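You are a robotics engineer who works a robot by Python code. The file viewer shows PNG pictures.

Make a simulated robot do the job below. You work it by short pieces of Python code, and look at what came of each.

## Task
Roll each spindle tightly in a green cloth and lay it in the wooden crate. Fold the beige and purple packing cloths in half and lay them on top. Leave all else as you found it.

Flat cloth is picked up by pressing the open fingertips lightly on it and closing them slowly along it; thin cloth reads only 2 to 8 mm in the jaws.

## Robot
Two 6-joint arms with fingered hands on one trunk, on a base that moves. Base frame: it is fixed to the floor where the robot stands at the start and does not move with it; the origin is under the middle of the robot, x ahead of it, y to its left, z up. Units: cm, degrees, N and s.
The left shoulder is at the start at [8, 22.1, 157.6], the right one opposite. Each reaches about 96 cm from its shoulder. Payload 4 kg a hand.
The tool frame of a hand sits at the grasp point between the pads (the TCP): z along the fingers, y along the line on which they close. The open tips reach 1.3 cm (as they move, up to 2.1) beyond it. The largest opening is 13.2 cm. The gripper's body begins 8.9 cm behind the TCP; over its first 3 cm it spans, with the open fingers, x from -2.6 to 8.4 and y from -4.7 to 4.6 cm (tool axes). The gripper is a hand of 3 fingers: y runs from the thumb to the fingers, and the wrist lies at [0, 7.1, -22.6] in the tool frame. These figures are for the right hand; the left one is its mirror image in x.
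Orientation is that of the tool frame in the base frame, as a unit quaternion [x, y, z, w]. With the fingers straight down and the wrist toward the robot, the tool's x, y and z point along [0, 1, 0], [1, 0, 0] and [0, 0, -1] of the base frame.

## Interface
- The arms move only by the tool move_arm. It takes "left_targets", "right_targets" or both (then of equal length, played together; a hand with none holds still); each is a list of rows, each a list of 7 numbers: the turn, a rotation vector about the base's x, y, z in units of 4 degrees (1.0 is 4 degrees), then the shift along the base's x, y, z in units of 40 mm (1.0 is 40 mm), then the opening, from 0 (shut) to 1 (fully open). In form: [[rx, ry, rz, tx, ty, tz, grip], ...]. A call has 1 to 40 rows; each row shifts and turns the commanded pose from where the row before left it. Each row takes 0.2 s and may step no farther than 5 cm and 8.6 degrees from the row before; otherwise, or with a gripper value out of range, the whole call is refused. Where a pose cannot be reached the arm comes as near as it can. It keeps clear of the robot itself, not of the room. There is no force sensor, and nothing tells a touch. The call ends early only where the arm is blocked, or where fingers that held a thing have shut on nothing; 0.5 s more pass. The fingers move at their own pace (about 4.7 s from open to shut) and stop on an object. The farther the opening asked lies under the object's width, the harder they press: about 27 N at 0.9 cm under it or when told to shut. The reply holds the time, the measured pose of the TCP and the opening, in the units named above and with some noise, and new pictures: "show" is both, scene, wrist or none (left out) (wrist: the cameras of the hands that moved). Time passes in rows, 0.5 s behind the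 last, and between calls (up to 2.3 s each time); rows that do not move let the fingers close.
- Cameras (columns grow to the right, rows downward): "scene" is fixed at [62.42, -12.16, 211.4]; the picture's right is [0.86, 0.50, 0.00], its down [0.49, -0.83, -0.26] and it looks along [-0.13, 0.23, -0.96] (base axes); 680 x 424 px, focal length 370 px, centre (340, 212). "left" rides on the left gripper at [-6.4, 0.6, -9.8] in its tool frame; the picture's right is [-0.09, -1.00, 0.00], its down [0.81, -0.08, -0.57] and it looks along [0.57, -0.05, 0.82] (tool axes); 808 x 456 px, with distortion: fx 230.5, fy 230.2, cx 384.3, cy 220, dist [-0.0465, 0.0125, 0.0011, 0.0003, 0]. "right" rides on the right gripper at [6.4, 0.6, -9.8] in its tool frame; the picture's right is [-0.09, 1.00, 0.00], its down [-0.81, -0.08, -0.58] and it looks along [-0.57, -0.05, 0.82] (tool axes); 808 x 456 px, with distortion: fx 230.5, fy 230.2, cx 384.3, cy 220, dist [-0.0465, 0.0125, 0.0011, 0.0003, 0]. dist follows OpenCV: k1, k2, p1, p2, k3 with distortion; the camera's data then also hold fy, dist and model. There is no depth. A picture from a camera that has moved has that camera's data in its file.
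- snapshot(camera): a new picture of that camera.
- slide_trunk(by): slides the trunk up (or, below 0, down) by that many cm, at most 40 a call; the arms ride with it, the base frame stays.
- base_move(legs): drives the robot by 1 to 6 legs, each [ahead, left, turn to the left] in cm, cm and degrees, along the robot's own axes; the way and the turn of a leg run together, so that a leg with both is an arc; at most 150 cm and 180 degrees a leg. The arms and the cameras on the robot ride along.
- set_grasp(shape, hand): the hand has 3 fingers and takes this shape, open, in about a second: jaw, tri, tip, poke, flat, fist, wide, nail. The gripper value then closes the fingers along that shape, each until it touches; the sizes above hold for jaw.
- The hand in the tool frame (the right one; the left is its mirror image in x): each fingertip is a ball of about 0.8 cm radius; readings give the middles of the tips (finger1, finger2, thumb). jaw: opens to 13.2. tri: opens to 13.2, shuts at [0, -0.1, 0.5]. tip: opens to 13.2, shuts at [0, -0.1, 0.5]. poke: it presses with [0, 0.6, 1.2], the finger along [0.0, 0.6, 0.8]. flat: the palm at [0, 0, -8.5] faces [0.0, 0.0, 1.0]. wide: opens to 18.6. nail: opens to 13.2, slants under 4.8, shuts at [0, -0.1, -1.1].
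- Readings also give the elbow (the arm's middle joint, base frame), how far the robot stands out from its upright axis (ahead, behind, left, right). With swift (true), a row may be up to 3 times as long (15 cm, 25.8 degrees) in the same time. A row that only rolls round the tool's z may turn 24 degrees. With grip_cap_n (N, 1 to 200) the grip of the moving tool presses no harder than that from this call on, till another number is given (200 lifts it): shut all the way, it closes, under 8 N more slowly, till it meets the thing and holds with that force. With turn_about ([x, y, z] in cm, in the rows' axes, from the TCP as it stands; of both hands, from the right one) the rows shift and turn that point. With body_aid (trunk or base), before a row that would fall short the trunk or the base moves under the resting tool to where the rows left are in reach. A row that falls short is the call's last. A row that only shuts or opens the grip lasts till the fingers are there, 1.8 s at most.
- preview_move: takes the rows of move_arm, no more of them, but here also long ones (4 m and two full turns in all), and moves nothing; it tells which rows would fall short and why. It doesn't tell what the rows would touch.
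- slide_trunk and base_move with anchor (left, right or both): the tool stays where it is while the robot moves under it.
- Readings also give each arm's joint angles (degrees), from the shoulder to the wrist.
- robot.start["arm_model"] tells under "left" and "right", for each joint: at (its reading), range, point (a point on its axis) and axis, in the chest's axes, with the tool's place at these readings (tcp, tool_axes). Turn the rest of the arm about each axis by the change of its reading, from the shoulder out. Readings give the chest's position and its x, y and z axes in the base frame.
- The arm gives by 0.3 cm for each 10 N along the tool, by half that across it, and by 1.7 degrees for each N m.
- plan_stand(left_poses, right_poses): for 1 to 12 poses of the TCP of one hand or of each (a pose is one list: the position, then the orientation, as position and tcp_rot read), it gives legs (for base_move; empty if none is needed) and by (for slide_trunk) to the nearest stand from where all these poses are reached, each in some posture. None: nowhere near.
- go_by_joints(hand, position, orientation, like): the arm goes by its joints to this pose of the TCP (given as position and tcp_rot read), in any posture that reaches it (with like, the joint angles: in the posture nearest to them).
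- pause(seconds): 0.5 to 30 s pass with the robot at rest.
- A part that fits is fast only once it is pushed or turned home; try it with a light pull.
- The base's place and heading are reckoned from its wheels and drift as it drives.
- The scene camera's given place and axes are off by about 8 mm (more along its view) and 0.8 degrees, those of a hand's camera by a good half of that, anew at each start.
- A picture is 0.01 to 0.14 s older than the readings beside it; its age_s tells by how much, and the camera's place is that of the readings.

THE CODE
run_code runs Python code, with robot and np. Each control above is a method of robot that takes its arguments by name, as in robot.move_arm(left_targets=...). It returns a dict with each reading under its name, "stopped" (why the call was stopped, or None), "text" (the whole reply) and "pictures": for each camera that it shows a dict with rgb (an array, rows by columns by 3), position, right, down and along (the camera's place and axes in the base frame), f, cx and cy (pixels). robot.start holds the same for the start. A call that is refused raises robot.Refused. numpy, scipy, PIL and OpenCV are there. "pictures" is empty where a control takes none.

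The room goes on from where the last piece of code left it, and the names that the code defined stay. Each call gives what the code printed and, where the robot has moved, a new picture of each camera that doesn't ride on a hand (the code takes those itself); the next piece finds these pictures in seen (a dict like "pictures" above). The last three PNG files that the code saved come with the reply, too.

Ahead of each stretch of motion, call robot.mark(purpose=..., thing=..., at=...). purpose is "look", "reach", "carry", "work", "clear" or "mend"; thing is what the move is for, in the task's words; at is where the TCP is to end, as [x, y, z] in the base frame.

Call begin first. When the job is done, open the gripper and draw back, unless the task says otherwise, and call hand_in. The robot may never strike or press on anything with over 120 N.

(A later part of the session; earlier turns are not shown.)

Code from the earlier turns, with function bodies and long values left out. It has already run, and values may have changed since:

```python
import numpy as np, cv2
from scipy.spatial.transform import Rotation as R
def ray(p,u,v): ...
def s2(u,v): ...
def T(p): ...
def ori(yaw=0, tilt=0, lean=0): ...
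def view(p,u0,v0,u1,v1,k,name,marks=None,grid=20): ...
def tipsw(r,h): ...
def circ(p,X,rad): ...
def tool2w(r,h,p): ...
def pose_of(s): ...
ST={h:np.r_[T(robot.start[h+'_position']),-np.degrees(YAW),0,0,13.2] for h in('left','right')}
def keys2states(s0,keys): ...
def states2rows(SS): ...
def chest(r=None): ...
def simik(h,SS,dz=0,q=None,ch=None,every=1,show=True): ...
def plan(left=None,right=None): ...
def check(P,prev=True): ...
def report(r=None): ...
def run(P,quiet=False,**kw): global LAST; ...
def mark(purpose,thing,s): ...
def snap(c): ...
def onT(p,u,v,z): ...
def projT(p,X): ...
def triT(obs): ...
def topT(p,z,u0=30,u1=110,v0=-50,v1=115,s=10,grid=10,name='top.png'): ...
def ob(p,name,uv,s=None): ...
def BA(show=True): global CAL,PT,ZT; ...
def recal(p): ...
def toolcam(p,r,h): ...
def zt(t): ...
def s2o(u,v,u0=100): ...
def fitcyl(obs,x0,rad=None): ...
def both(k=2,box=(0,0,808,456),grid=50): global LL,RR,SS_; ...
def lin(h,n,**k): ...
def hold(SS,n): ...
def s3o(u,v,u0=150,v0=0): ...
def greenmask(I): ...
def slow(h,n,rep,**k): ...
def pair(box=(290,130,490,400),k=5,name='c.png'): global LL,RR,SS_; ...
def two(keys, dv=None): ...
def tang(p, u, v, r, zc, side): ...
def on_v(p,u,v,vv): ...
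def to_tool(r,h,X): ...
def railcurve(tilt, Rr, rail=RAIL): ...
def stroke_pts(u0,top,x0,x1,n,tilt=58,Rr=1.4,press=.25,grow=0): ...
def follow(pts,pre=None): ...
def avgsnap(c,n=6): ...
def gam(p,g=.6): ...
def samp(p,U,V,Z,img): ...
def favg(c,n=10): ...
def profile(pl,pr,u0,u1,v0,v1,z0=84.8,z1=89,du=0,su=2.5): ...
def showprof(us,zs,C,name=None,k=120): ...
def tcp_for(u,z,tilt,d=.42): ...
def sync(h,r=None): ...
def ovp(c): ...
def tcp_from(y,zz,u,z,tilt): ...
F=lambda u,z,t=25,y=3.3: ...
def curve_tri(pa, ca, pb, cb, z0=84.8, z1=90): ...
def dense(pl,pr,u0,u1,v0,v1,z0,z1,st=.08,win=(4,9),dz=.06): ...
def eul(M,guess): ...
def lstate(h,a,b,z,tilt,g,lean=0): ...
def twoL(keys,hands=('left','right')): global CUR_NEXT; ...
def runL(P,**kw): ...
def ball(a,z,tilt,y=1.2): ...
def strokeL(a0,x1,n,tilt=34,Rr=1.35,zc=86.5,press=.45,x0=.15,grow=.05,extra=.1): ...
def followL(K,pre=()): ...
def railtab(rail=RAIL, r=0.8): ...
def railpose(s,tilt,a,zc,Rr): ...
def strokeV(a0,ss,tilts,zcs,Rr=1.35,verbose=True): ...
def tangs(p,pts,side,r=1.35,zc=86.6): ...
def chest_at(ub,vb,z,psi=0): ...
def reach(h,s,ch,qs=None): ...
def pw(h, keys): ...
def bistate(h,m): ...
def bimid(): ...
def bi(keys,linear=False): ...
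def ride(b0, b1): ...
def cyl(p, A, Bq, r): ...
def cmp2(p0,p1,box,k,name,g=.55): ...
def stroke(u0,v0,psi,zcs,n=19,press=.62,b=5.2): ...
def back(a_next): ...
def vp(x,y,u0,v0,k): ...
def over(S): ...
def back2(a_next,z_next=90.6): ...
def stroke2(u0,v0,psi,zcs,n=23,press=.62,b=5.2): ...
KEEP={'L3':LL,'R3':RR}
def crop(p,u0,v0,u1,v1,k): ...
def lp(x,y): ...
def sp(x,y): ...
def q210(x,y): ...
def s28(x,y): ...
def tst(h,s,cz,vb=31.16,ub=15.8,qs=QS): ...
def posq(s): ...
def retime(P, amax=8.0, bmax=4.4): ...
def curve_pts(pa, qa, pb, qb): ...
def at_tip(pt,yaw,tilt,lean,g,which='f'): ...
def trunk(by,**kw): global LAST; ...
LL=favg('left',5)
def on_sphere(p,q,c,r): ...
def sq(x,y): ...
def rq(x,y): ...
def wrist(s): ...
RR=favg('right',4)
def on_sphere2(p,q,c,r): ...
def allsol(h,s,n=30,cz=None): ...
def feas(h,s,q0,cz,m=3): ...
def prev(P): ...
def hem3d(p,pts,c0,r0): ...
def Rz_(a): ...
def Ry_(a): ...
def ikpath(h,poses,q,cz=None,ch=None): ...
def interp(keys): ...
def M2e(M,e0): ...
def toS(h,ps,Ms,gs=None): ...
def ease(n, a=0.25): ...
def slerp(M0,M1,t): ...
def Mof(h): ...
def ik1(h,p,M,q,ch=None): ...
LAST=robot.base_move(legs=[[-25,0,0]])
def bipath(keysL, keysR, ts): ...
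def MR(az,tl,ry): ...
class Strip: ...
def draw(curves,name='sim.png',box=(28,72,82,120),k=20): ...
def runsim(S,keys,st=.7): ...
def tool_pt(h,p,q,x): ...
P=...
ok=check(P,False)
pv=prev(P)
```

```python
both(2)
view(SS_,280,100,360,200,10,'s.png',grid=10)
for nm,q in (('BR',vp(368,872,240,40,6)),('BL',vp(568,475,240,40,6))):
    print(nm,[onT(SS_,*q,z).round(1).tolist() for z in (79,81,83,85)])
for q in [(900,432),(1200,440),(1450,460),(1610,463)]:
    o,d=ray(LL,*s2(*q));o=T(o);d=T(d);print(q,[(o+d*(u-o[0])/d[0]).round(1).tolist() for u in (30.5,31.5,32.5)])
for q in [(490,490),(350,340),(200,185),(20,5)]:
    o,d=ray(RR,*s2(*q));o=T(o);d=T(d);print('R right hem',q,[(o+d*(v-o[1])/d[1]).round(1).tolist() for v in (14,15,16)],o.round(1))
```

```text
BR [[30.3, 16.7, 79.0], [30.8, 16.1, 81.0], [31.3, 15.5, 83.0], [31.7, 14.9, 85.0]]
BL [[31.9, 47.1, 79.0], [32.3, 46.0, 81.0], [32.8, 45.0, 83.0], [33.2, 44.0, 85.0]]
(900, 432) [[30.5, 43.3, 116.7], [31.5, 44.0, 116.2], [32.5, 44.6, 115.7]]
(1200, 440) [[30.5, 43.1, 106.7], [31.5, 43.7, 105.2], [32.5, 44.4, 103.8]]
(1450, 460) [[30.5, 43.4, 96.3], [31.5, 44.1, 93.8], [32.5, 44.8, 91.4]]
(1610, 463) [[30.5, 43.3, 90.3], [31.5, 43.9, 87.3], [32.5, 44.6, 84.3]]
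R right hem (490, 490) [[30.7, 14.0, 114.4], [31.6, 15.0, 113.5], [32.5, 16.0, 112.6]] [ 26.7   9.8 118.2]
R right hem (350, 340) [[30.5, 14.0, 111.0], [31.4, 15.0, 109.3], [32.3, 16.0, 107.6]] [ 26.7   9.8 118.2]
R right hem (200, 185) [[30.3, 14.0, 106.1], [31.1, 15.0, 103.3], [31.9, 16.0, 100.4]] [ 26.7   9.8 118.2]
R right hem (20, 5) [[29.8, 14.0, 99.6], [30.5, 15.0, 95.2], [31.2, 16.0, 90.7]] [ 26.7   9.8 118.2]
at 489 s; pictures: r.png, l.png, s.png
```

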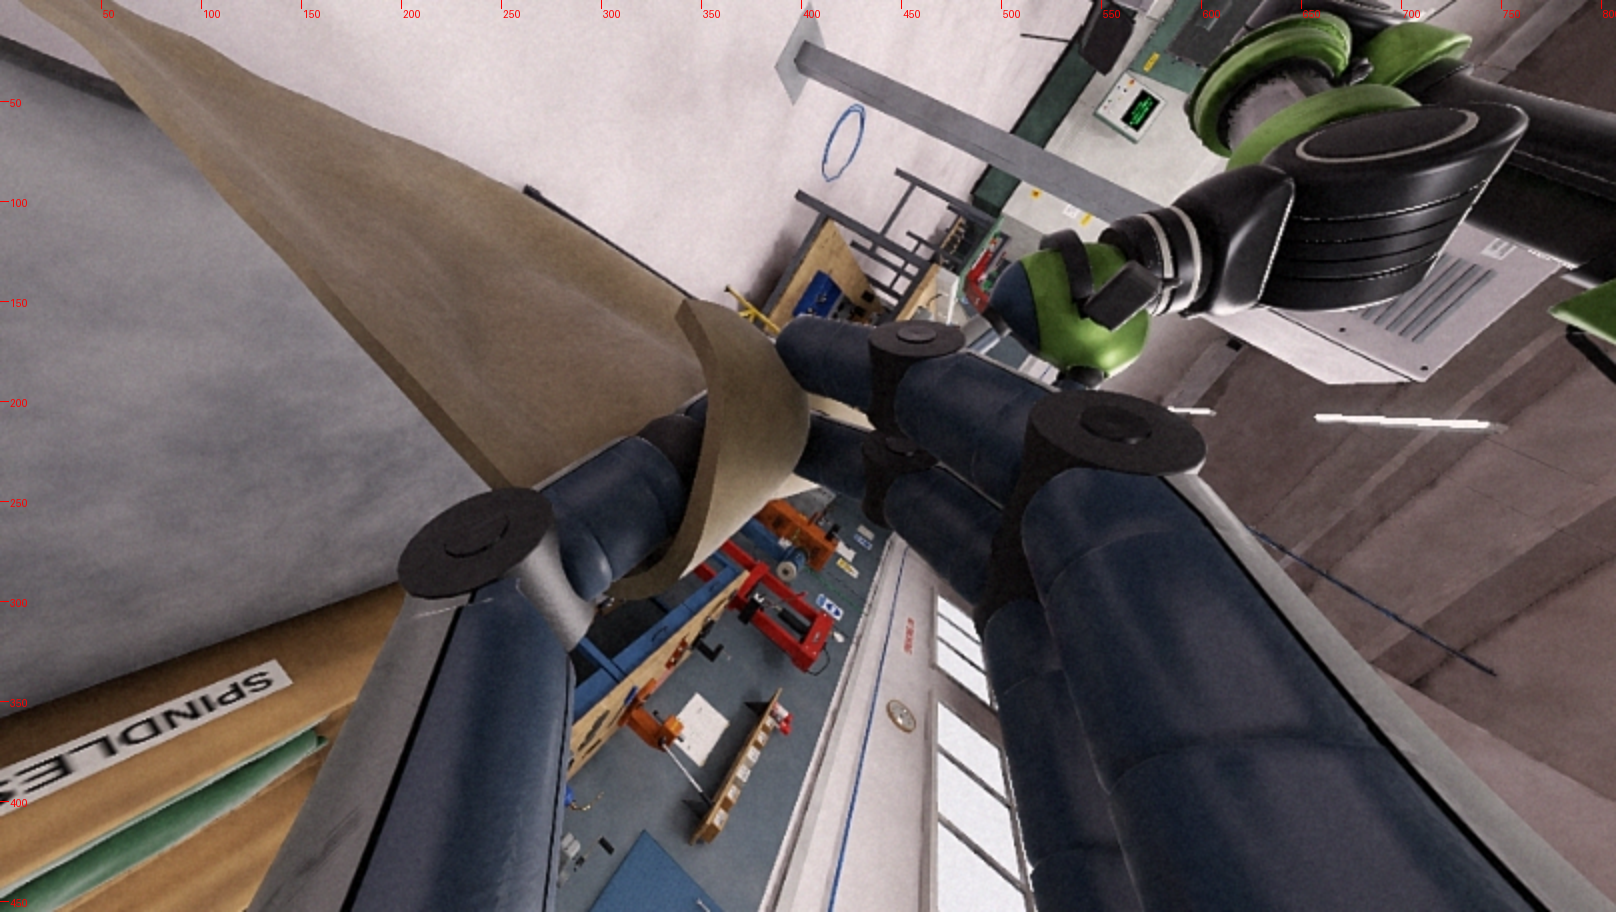

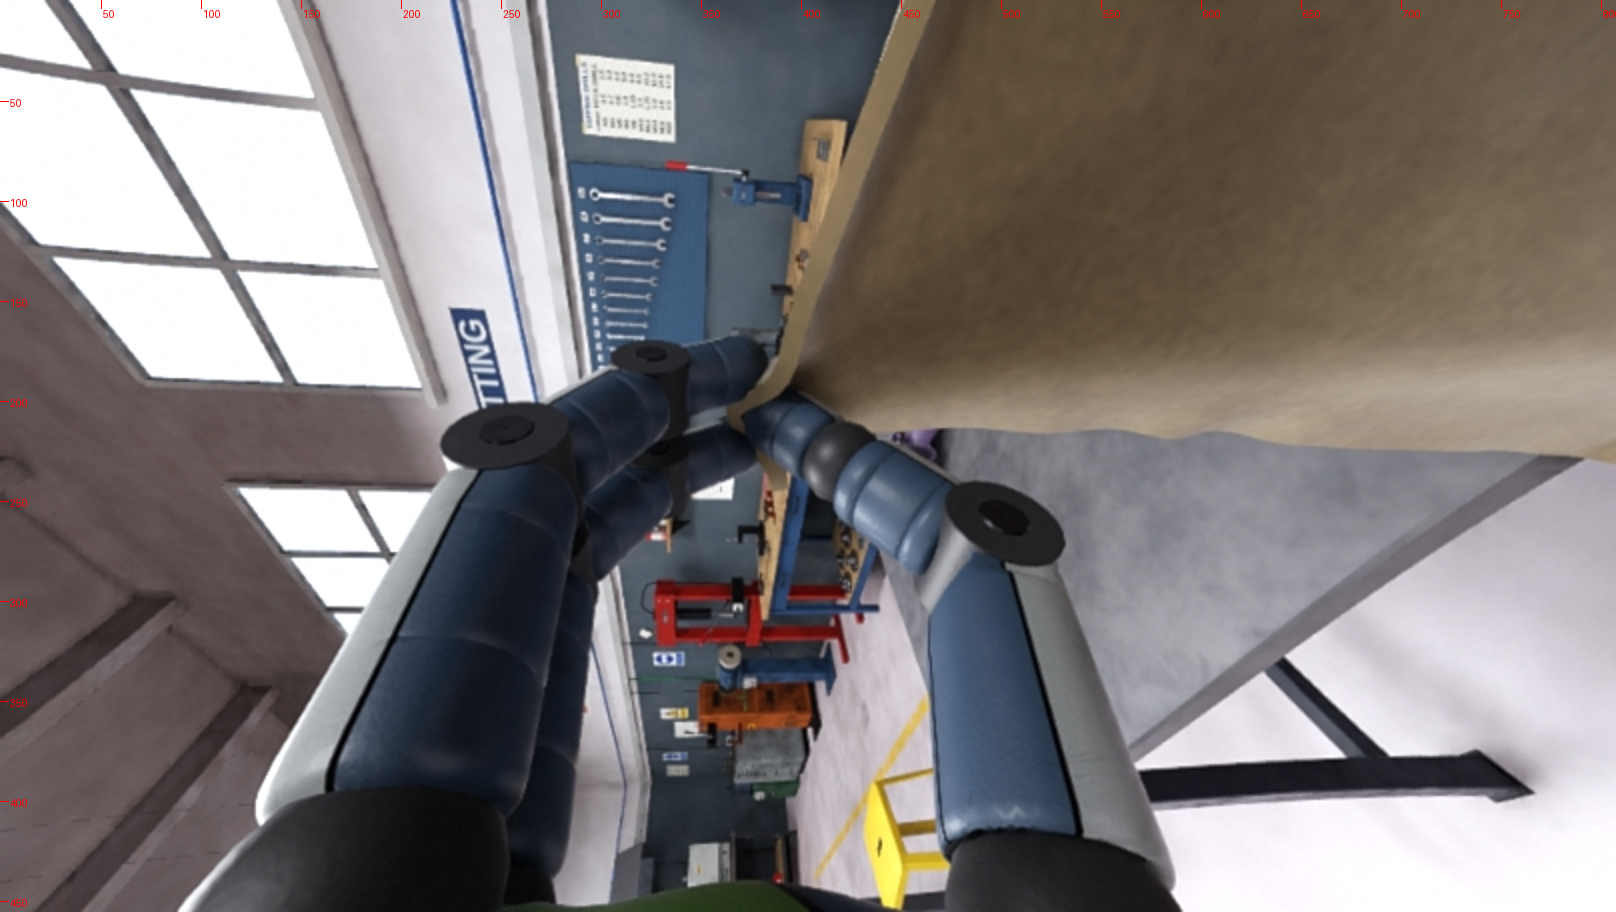

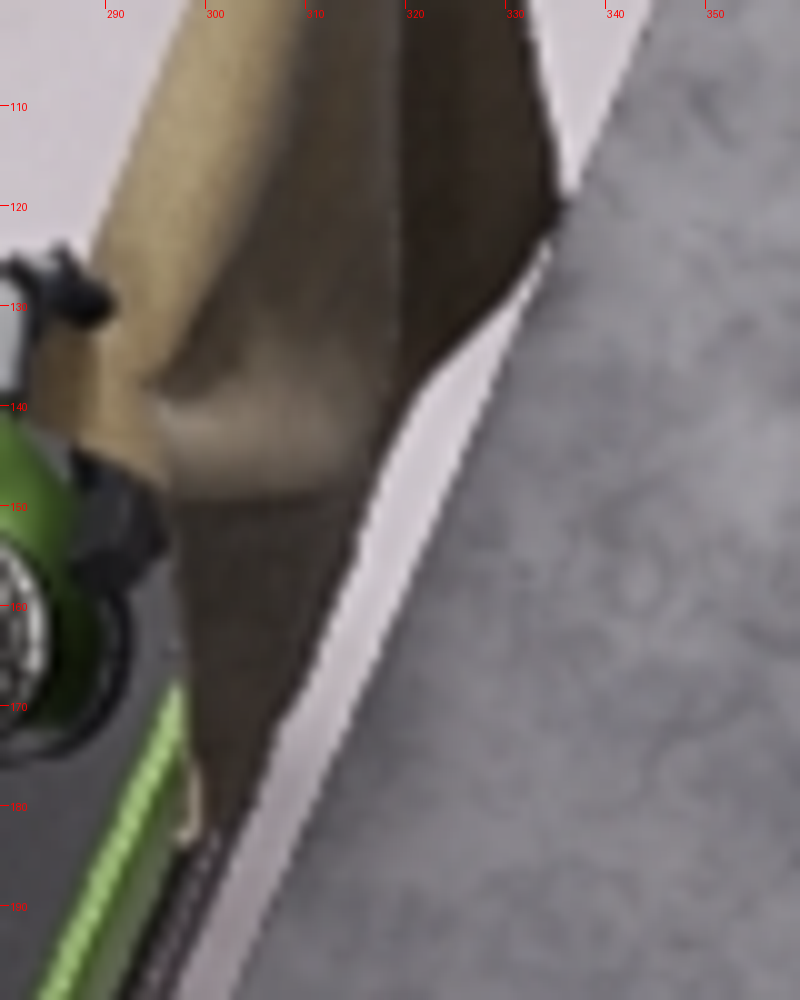

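```python
P=bipath([([31.5,42.5,119.3],ori(0,84,0)),([39,42.5,115.5],ori(0,78,0)),([47,42.5,109.3],ori(0,72,0))],
         [([30.3,19.1,114.3],MR(121,70,27)),([37.6,19.0,110.2],MR(124,69,24)),([45.4,19.0,103.8],MR(128,68,20))],[3,8,14])
ok=check(P,False);pv=prev(P);print(ok,pv)
if ok and 'every row' in pv[0]:
    mark('work','beige packing cloth: lay its lower half on the table',P['left'][-1])
    run(P,grip_cap_n=15)
    both(2)
    view(SS_,260,40,420,240,6,'s.png',grid=20)
```

```text
left 14 rows, max turn 1.5, max shift 2.3
left ik err max 0.00 at 2 min [-47. -37. 109. -34. -71.  21.] max [-20.  -9. 139. -11. -69.  50.] step [4. 3. 4. 3. 1. 4.] end [-20.  -9. 109. -11. -70.  21.]
right 14 rows, max turn 1.1, max shift 2.3
right ik err max 0.00 at 14 min [   5.   -5.   64.   22. -108. -137.] max [  11.   25.  122.   29.  -89. -126.] step [1. 3. 7. 1. 3. 1.] end [   5.   25.   64.   22.  -89. -137.]
True ['every row is in reach']
left cmd [ 47.   42.5 109.3   0.   72.    0.    0. ] off [ 0.18 -0.03 -0.07] [0.1 0.2 0. ] w 0.43 tips [[-1.22, 0.69, 0.32], [1.13, 0.7, 0.38], [-0.03, -0.31, 0.04]] q [-20.2, -9.3, 109.3, -11.2, -70.0, 20.9]
right cmd [ 45.4   19.   103.8  154.38 -36.73  46.94   0.  ] off [ 0.26  0.05 -0.05] [ 0.1  0.  -0.1] w 0.35 tips [[1.2, 0.79, 0.37], [-1.23, 0.74, 0.42], [0.06, -0.69, 0.21]] q [5.2, 24.6, 64.8, 21.9, -89.4, -136.9]
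t 492.2 chest [-14.65, 29.23, 158.46] base [-14.57, 29.25, 9.4]
at 492 s; pictures: scene, r.png, l.png, s.png
```

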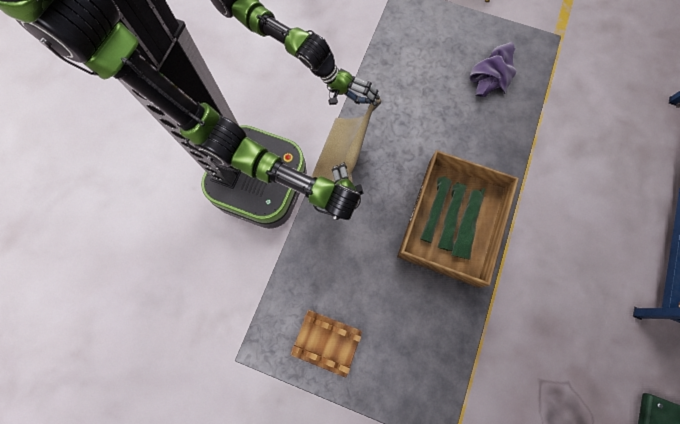

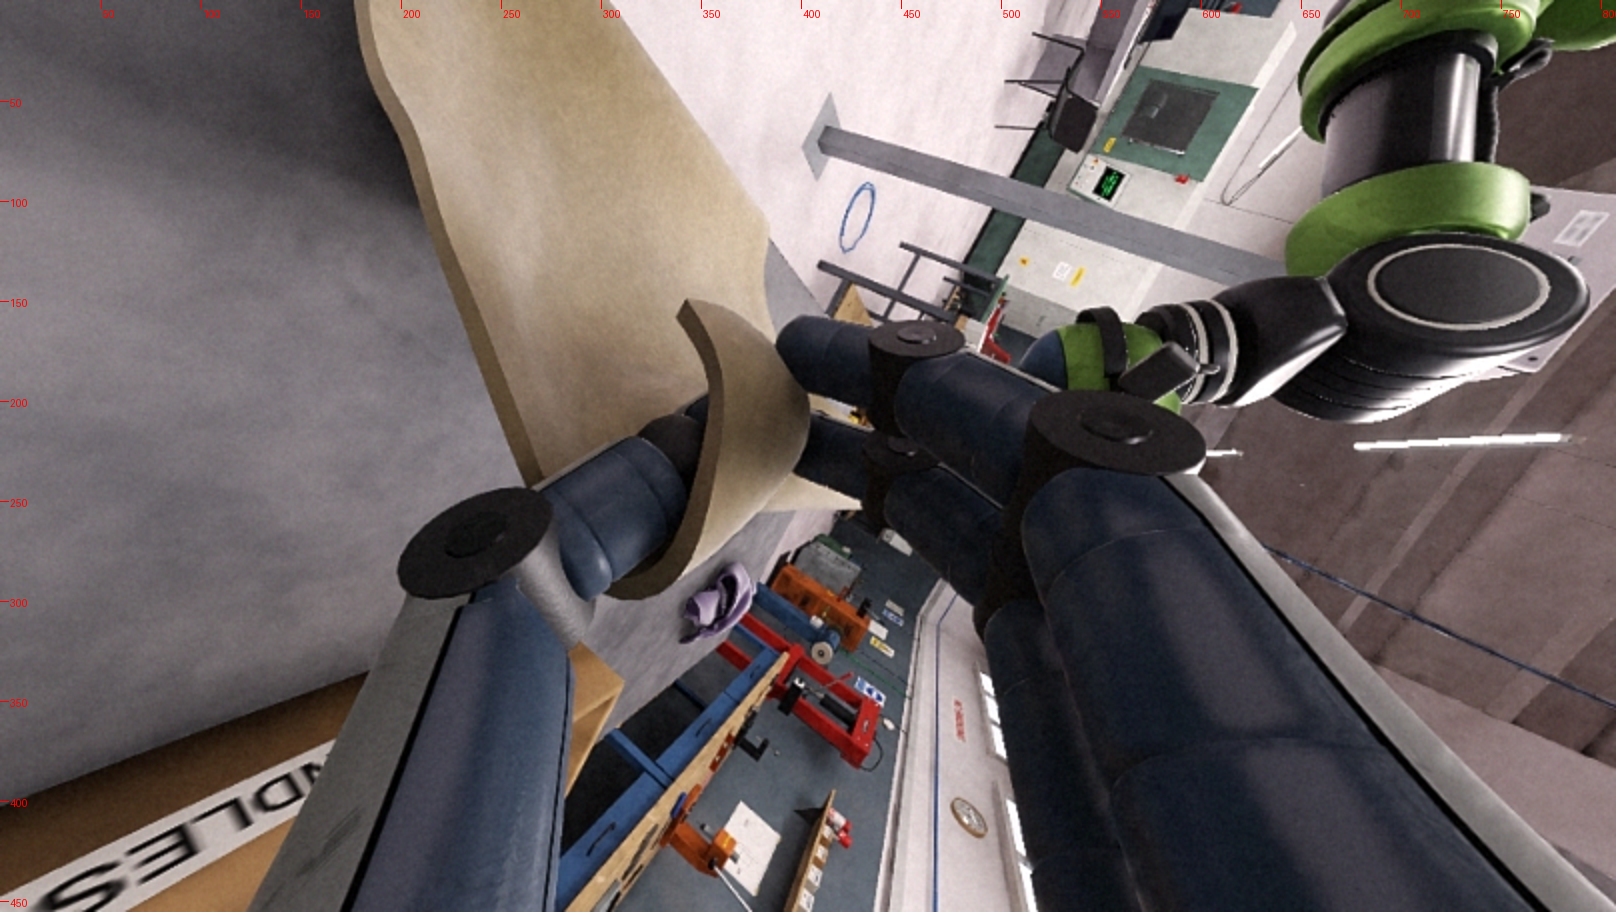

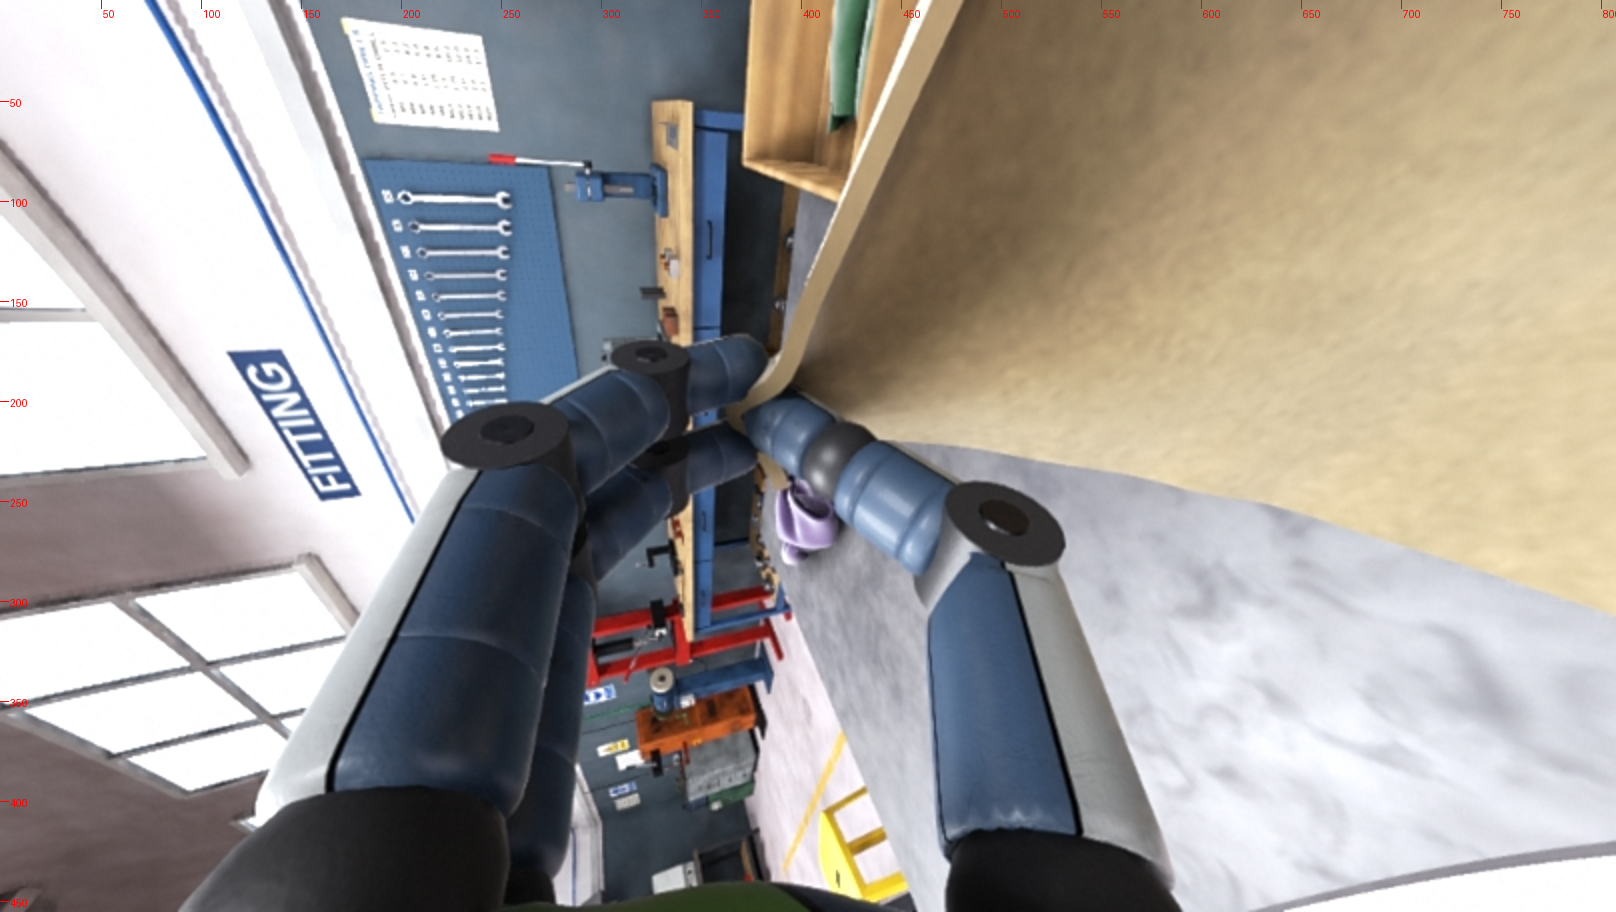

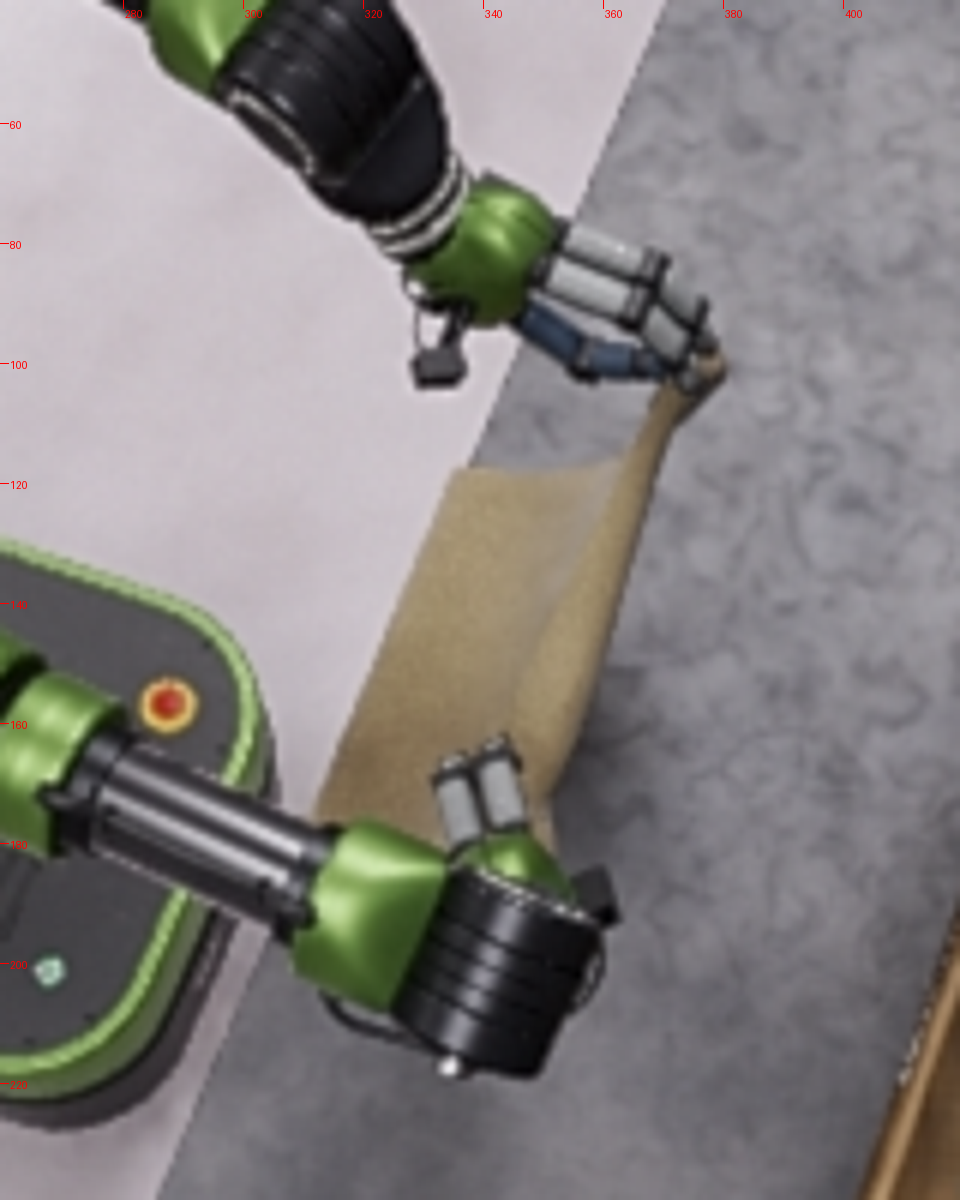

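```python
KEEP['S3']=(LL,RR,SS_)
Ra=favg('right',6);Sa=favg('scene',8)
view(Ra,300,0,420,170,6,'r.png',grid=20)
view(Sa,320,100,380,150,16,'s.png',grid=10)
qa=[s2(*q) for q in [(900,441),(1000,452),(1130,476),(1280,505),(1450,556),(1610,610)]]
for q in qa:
    o,d=ray(LL,*q);o=T(o);d=T(d);print(np.round(q),[((o+d*(v-o[1])/d[1]).round(1).tolist(),projT(SS_,o+d*(v-o[1])/d[1])[0].round().tolist()) for v in (44,45)])
print([onT(SS_,*vp(x,y,260,40,6),85.5).round(1) for x,y in [(456,468),(500,470),(560,470),(315,815)]])
print([onT(RR,*s2(*q),85.5).round(1) for q in [(767,215),(769,238),(763,280),(618,0)]])
```

```text
[450. 220.] [([47.6, 44.0, 104.3], [375.0, 103.0]), ([48.9, 45.0, 103.2], [379.0, 104.0])]
[500. 226.] [([46.5, 44.0, 101.3], [371.0, 107.0]), ([47.6, 45.0, 99.9], [374.0, 108.0])]
[565. 238.] [([44.6, 44.0, 97.8], [365.0, 111.0]), ([45.4, 45.0, 95.9], [367.0, 112.0])]
[640. 252.] [([42.4, 44.0, 94.0], [358.0, 114.0]), ([42.9, 45.0, 91.6], [360.0, 116.0])]
[725. 278.] [([39.8, 44.0, 91.4], [351.0, 116.0]), ([40.0, 45.0, 88.7], [352.0, 117.0])]
[805. 305.] [([37.9, 44.0, 90.2], [346.0, 116.0]), ([37.8, 45.0, 87.3], [347.0, 117.0])]
[array([33.6, 44.4, 85.5]), array([36.2, 45.2, 85.5]), array([39.8, 46.6, 85.5]), array([34.2, 19.6, 85.5])]
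[array([33.4, 43.9, 85.5]), array([34.5, 45.9, 85.5]), array([37.5, 48.3, 85.5]), array([33.4, 24.8, 85.5])]
at 492 s; pictures: r.png, s.png
```

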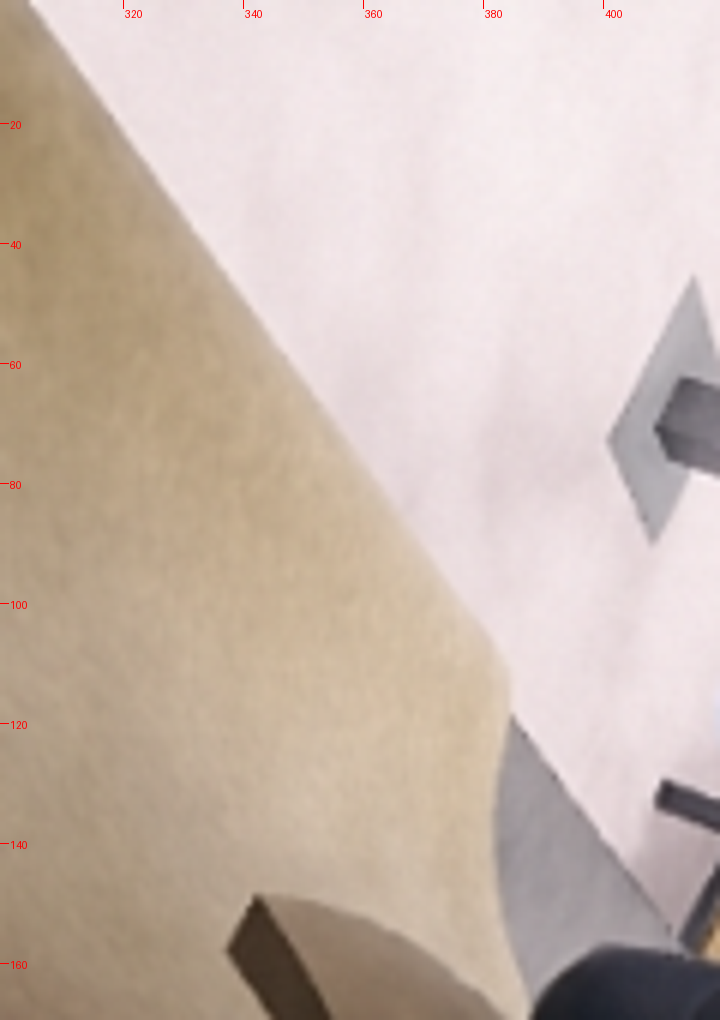

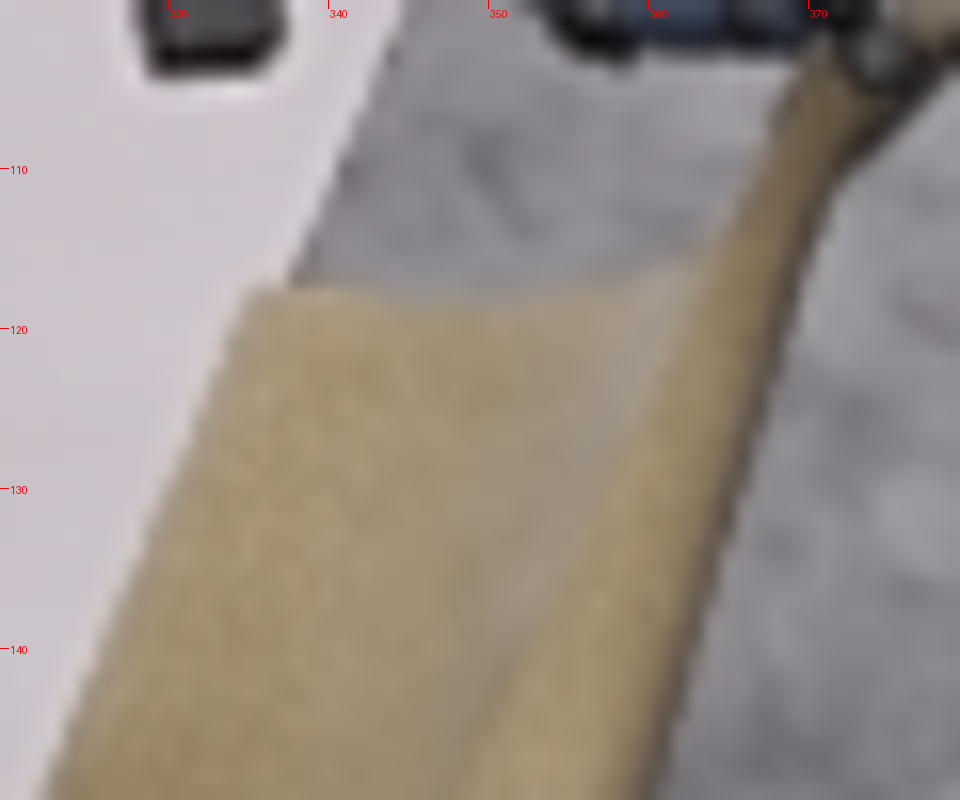

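```python
P=bipath([([46.5,42.5,101],ori(0,66,0))],[([44.8,19.0,95.8],MR(128,64,22))],[6])
ok=check(P,False);pv=prev(P);print(ok,pv)
# will the later pinch at the table edge be reachable from 10 cm further forward?
P2=bipath([([21,42.5,95],ori(0,70,0),2),([21,42.5,85],ori(0,80,0),2)],[([21,17.5,90],MR(140,55,0),2),([21,17.5,85],ori(0,80,0),2)],[12,32])
print(check(P2,False),prev(P2))
```

```text
left 6 rows, max turn 1.3, max shift 1.8
left ik err max 0.00 at 6 min [-20.  -9.  97. -11. -70.  21.] max [-19.  -7. 109.  -9. -65.  21.] step [0. 1. 3. 0. 1. 0.] end [-19.  -7.  97.  -9. -65.  21.]
right 6 rows, max turn 1.2, max shift 1.7
right ik err max 0.00 at 1 min [   4.   23.   55.   20.  -89. -141.] max [   5.   25.   64.   22.  -74. -137.] step [0. 1. 2. 0. 3. 1.] end [   4.   23.   55.   20.  -74. -141.]
True ['every row is in reach']
left 32 rows, max turn 0.5, max shift 3.7
left ik err max 0.00 at 7 min [-77. -36.  68. -54. -70.  21.] max [-20.  -9. 113. -11. -50. 115.] step [7. 4. 2. 3. 3. 8.] end [-77. -23.  68. -54. -50. 115.]
right 32 rows, max turn 7.7, max shift 3.5
right ik err max 0.00 at 29 min [ -74.  -32.   64.  -64.  -91. -143.] max [ 30.  25.  82.  53. -13. 115.] step [ 31.   4.   3. 112.  19. 142.] end [-74. -25.  70. -56. -48. 115.]
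True ["right hand would fall short: row 24, 25, 26, 27, 28, 29, 30, 31 (row 24: the arm would meet the robot's body; short by 0.2 cm and 6.0 degrees; another posture of the arm reaches the last pose; with body_aid the robot looks for a place from which the rows are in reach)"]
at 492 s; pictures: scene
```

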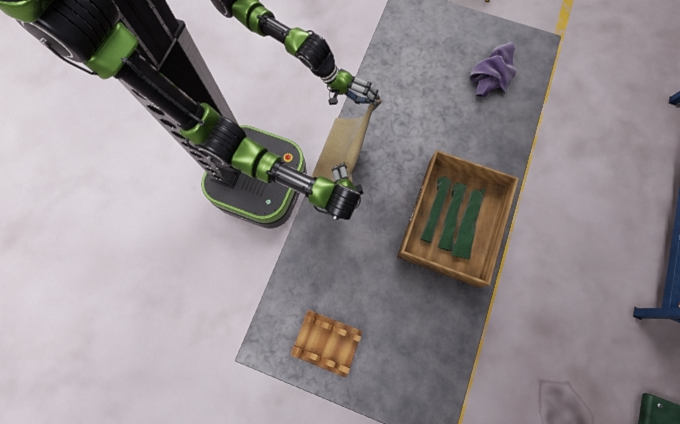

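```python
qR=np.array(LAST['right_joint angles'],float)
for p in ([52,19,97],[54,19,97],[56,19,97]):
    for az in (110,120,128):
        row=[]
        for tl,ry in ((64,22),(64,30),(64,38),(60,30),(55,30)):
            q,e=ik1('right',p,MR(az,tl,ry),qR);row.append('%3d/%4d%s'%(q[3],q[5],'*' if e>.05 else ' '))
        print(p,az,row)
```

```text
[52, 19, 97] 110 [' 41/ -64 ', ' 50/ -60 ', ' 56/ -55 ', ' 56/ -60 ', ' 62/ -59 ']
[52, 19, 97] 120 [' 31/ -63 ', ' 45/ -62 ', ' 54/ -58 ', ' 52/ -62 ', ' 59/ -61 ']
[52, 19, 97] 128 [' 18/ -59 ', ' 42/ -63 ', ' 53/ -60 ', ' 49/ -63 ', ' 57/ -62 ']
[54, 19, 97] 110 [' 28/ -59 ', ' 41/ -57 ', ' 49/ -53 ', ' 49/ -57 ', ' 56/ -57 ']
[54, 19, 97] 120 [' 12/ -54*', ' 35/ -58 ', ' 47/ -55 ', ' 44/ -59 ', ' 52/ -58 ']
[54, 19, 97] 128 [' 12/ -55*', ' 29/ -58 ', ' 45/ -57 ', ' 40/ -59 ', ' 49/ -59 ']
[56, 19, 97] 110 [' 12/ -50*', ' 30/ -52 ', ' 41/ -50 ', ' 40/ -54 ', ' 49/ -54 ']
[56, 19, 97] 120 [' 12/ -52*', ' 12/ -48 ', ' 37/ -52 ', ' 34/ -54 ', ' 44/ -55 ']
[56, 19, 97] 128 [' 12/ -53*', ' 12/ -49*', ' 34/ -52 ', ' 27/ -53 ', ' 41/ -56 ']
at 492 s; pictures: none, as the robot has not moved
```

```python
P=bipath([([50.5,42.5,103],ori(0,68,0)),([55.5,42.5,101.3],ori(0,66,0))],[([48.9,19.0,97.8],MR(127,63,25)),([53.9,19.0,96.2],MR(126,59,29))],[6,12])
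ok=check(P,False);pv=prev(P);print(ok,pv)
if ok and 'every row' in pv[0]:
    mark('work','beige packing cloth: lay its lower half on the table',P['left'][-1])
    run(P,grip_cap_n=15)
    both(2)
    view(SS_,280,70,420,240,7,'s.png',grid=20)
```

```text
left 12 rows, max turn 0.9, max shift 1.7
left ik err max 0.00 at 11 min [-20.  -9.  83. -11. -70.  17.] max [-15.   6. 109.  -7. -64.  21.] step [1. 2. 3. 1. 1. 1.] end [-15.   6.  83.  -7. -64.  17.]
right 12 rows, max turn 2.0, max shift 1.6
right ik err max 0.00 at 10 min [   3.   25.   40.   19.  -89. -141.] max [   5.   34.   64.   22.  -58. -137.] step [0. 2. 3. 0. 4. 1.] end [   3.   34.   40.   19.  -58. -141.]
True ['every row is in reach']
left cmd [ 55.5  42.5 101.3  -0.   66.   -0.    0. ] off [ 0.21 -0.01 -0.06] [-0.1  0.2 -0. ] w 0.43 tips [[-1.22, 0.69, 0.32], [1.13, 0.7, 0.38], [-0.03, -0.31, 0.04]] q [-15.3, 5.6, 83.3, -7.1, -63.9, 16.7]
right cmd [ 53.9   19.    96.2  144.67 -15.37  43.9    0.  ] off [ 0.25  0.05 -0.13] [0.1 0.2 0.2] w 0.35 tips [[1.2, 0.79, 0.37], [-1.23, 0.74, 0.42], [0.06, -0.69, 0.21]] q [3.2, 33.7, 40.1, 19.2, -58.6, -140.8]
t 495.4 chest [-14.57, 29.24, 158.46] base [-14.57, 29.25, 9.4]
at 495 s; pictures: scene, r.png, l.png, s.png
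```

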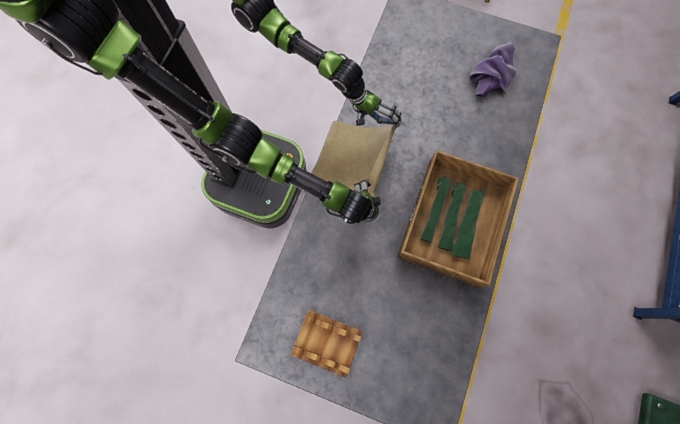

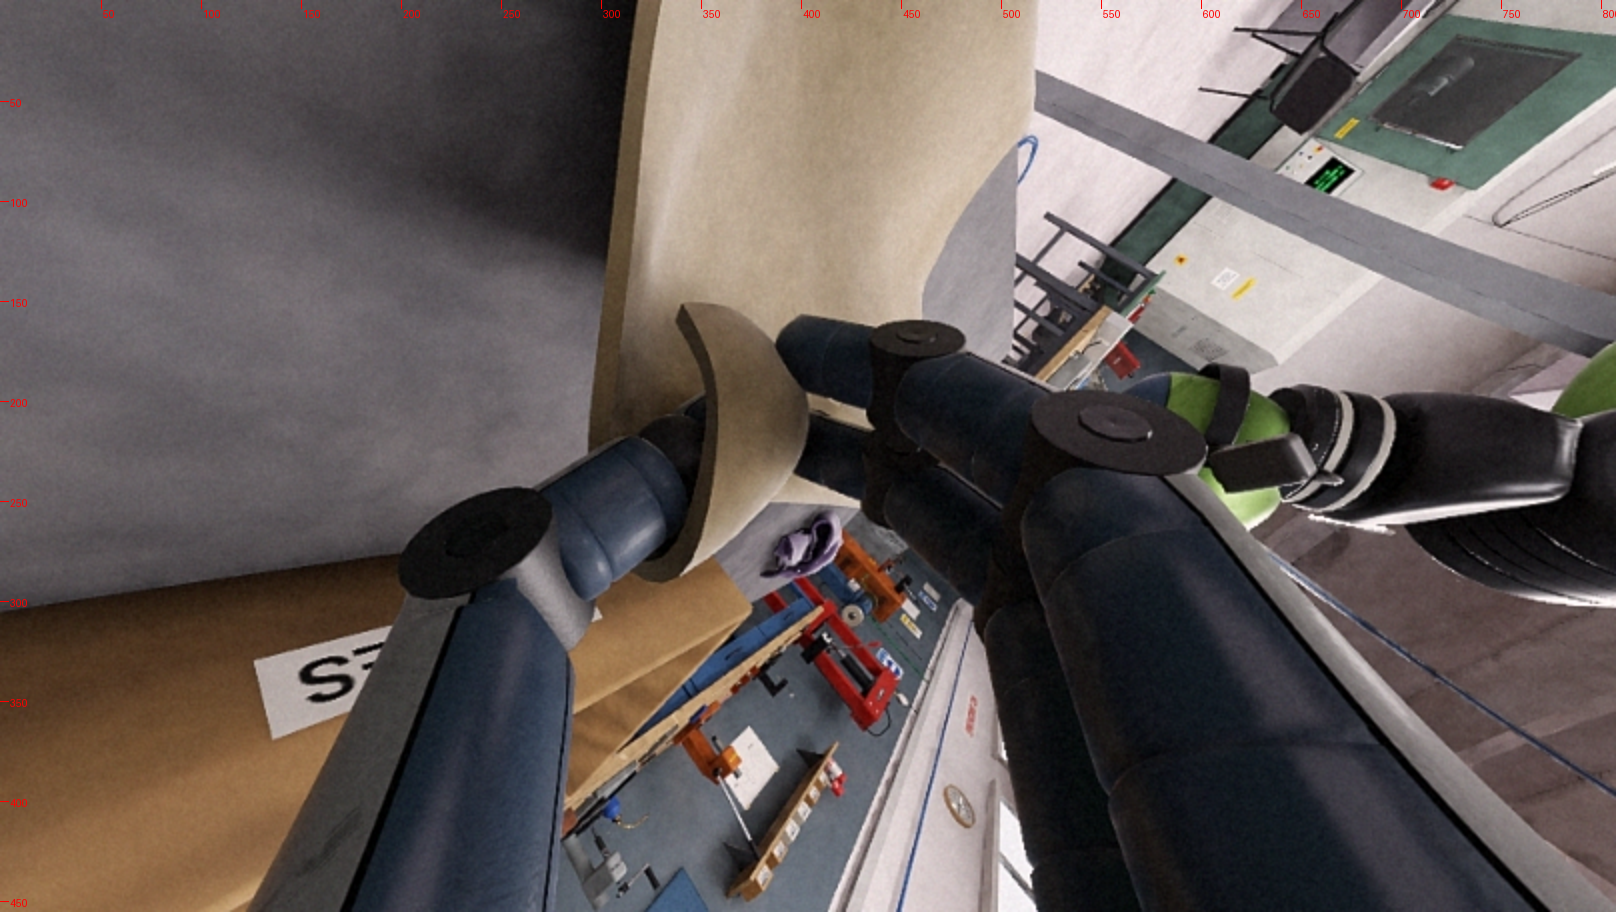

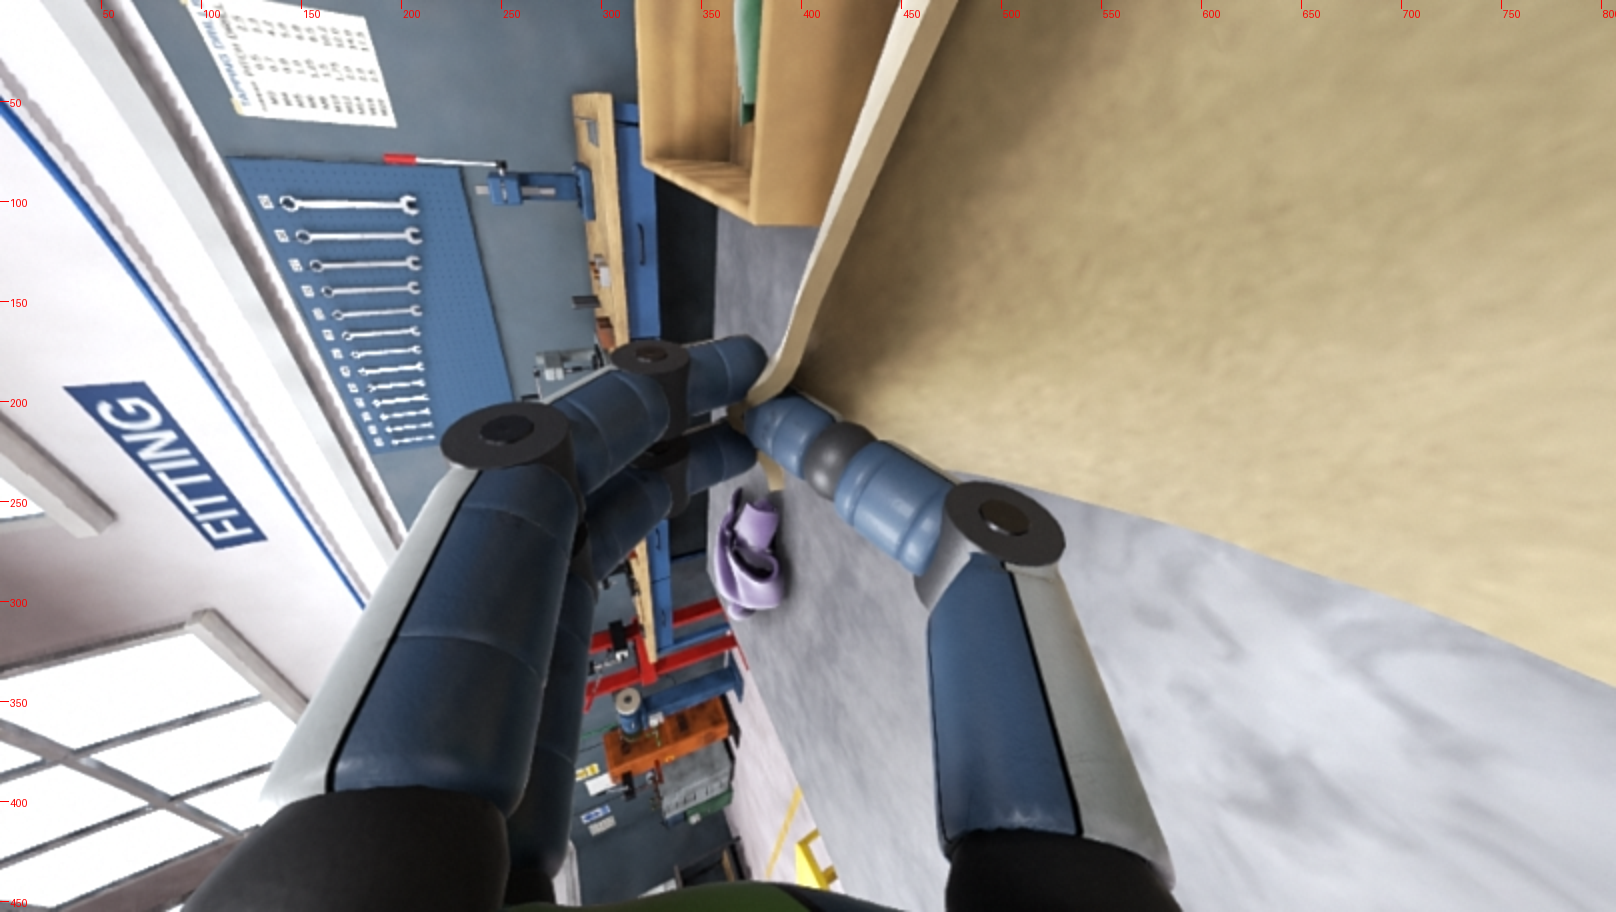

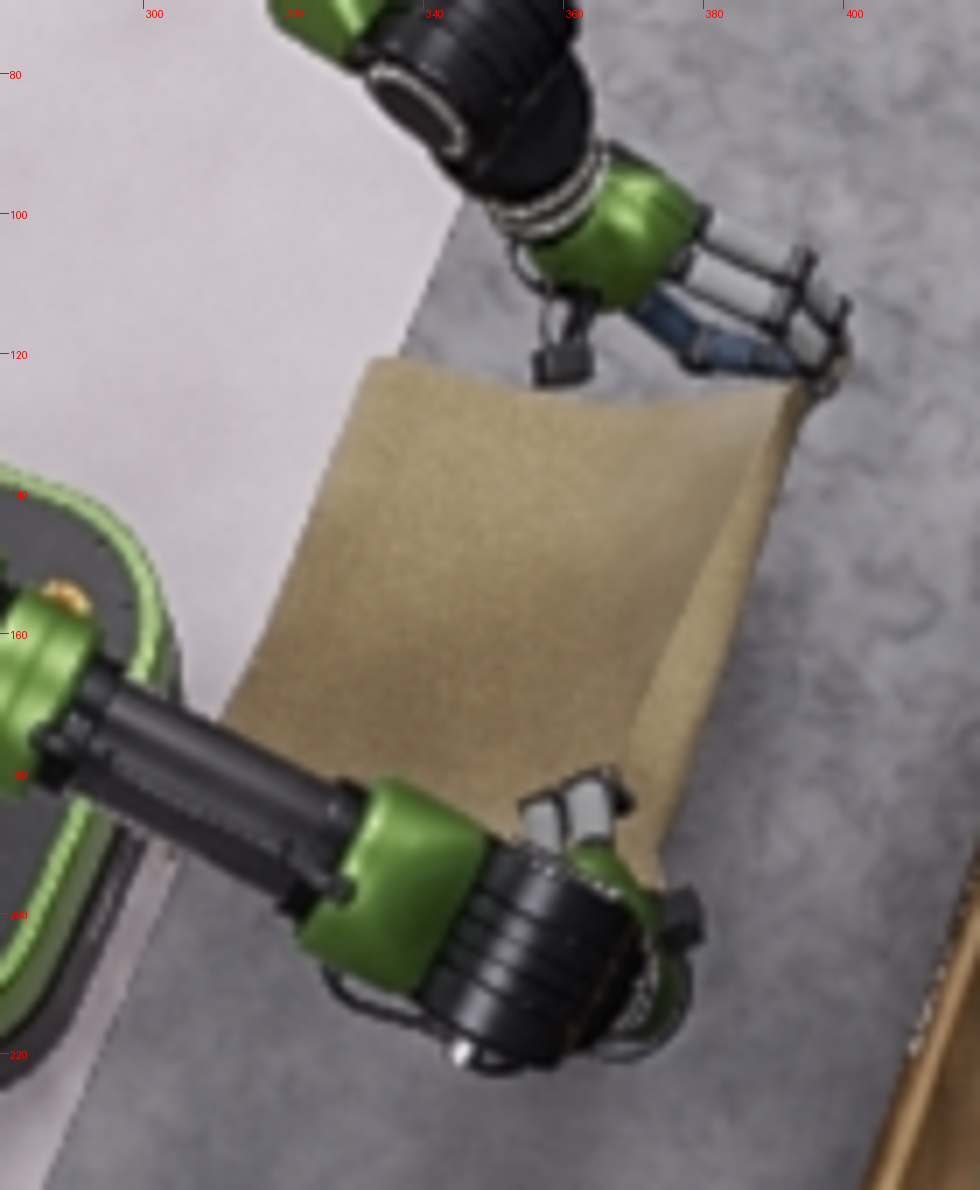

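```python
KEEP['S4']=(LL,RR,SS_)
qs=[vp(x,y,280,70,7) for x,y in [(372,358),(400,358),(450,372),(520,390),(580,402),(630,406),(690,400),(750,388),(795,380)]]
ql=[s2(*q) for q in [(960,468),(1060,492),(1200,535),(1400,602),(1610,690)]]
curve_pts(LL,ql,SS_,qs)
qr=[s2(*q) for q in [(1030,120),(1015,143),(985,182),(950,230),(928,275),(921,315)]]
curve_pts(RR,qr,SS_,qs)
for q in qs:
    o,d=ray(SS_,*q);o=T(o);d=T(d);print([(o+d*(v-o[1])/d[1]).round(1).tolist() for v in (43.3,44,44.7)])
```

```text
[479.8 233.8] (array([55.11, 45.21, 93.7 ]), [0.03, 0.03]) 8.0
[529.8 245.8] (array([52.9 , 45.09, 91.46]), [0.0, 0.0]) 7.0
[599.8 267.2] (array([50.28, 46.21, 86.61]), [0.01, 0.01]) 6.1
[699.8 300.8] (array([46.17, 46.72, 82.17]), [0.02, 0.02]) 4.8
[804.8 344.8] (array([42.86, 47.01, 80.15]), [0.0, 0.0]) 3.7
[514.8  59.8] (array([34.15, 43.  , 85.77]), [0.0, 0.0]) 0.7
[507.2  71.2] (array([35.7 , 43.14, 85.95]), [0.01, 0.01]) 1.4
[492.2  90.8] (array([38.53, 43.35, 86.  ]), [0.02, 0.02]) 2.3
[474.8 114.8] (array([42.22, 43.66, 86.18]), [0.02, 0.02]) 3.3
[463.8 137.2] (array([45.42, 43.79, 87.05]), [0.02, 0.02]) 4.3
[460.2 157.2] (array([47.89, 43.74, 88.65]), [0.02, 0.02]) 5.2
[[32.8, 43.3, 84.4], [32.5, 44.0, 83.0], [32.2, 44.7, 81.6]]
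[[34.5, 43.3, 85.5], [34.2, 44.0, 84.1], [33.9, 44.7, 82.8]]
[[37.4, 43.3, 85.9], [37.1, 44.0, 84.5], [36.9, 44.7, 83.2]]
[[41.3, 43.3, 86.6], [41.1, 44.0, 85.2], [40.9, 44.7, 83.9]]
[[44.7, 43.3, 87.6], [44.5, 44.0, 86.2], [44.3, 44.7, 84.9]]
[[47.4, 43.3, 89.0], [47.2, 44.0, 87.6], [47.1, 44.7, 86.3]]
[[50.4, 43.3, 91.7], [50.3, 44.0, 90.4], [50.2, 44.7, 89.1]]
[[53.2, 43.3, 94.8], [53.2, 44.0, 93.6], [53.1, 44.7, 92.3]]
[[55.3, 43.3, 97.0], [55.2, 44.0, 95.8], [55.2, 44.7, 94.5]]
at 495 s; pictures: none, as the robot has not moved
```

```python
P=bipath([([58.2,42.5,103],ori(0,66,0))],[([56.0,19.0,97.8],MR(125,58,30))],[5])
ok=check(P,False);pv=prev(P);print(ok,pv)
if ok and 'every row' in pv[0]:
    run(P,grip_cap_n=15)
    both(2)
    view(SS_,280,70,420,240,7,'s.png',grid=20)
```

```text
left 5 rows, max turn 0.0, max shift 0.8
left ik err max 0.00 at 3 min [-15.   6.  81.  -7. -65.  15.] max [-14.  10.  83.  -7. -64.  17.] step [0. 1. 1. 0. 0. 0.] end [-14.  10.  81.  -7. -65.  15.]
right 5 rows, max turn 0.5, max shift 0.7
right ik err max 0.00 at 5 min [   3.   34.   40.   18.  -58. -141.] max [   3.   35.   40.   19.  -58. -139.] step [0. 1. 0. 0. 0. 0.] end [   3.   35.   40.   18.  -58. -139.]
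True ['every row is in reach']
left cmd [ 58.2  42.5 103.   -0.   66.   -0.    0. ] off [ 0.2  -0.01 -0.05] [-0.1  0.2 -0. ] w 0.43 tips [[-1.22, 0.69, 0.32], [1.13, 0.7, 0.38], [-0.03, -0.31, 0.04]] q [-14.4, 9.5, 81.4, -6.6, -65.7, 15.4]
right cmd [ 56.    19.    97.8  142.88 -12.55  44.     0.  ] off [ 0.36  0.1  -0.16] [ 0.2  0.2 -0. ] w 0.35 tips [[1.2, 0.79, 0.37], [-1.23, 0.74, 0.42], [0.06, -0.69, 0.21]] q [3.0, 35.7, 39.5, 18.6, -57.8, -139.2]
t 498.2 chest [-14.53, 29.25, 158.46] base [-14.57, 29.25, 9.4]
at 498 s; pictures: scene, r.png, l.png, s.png
```

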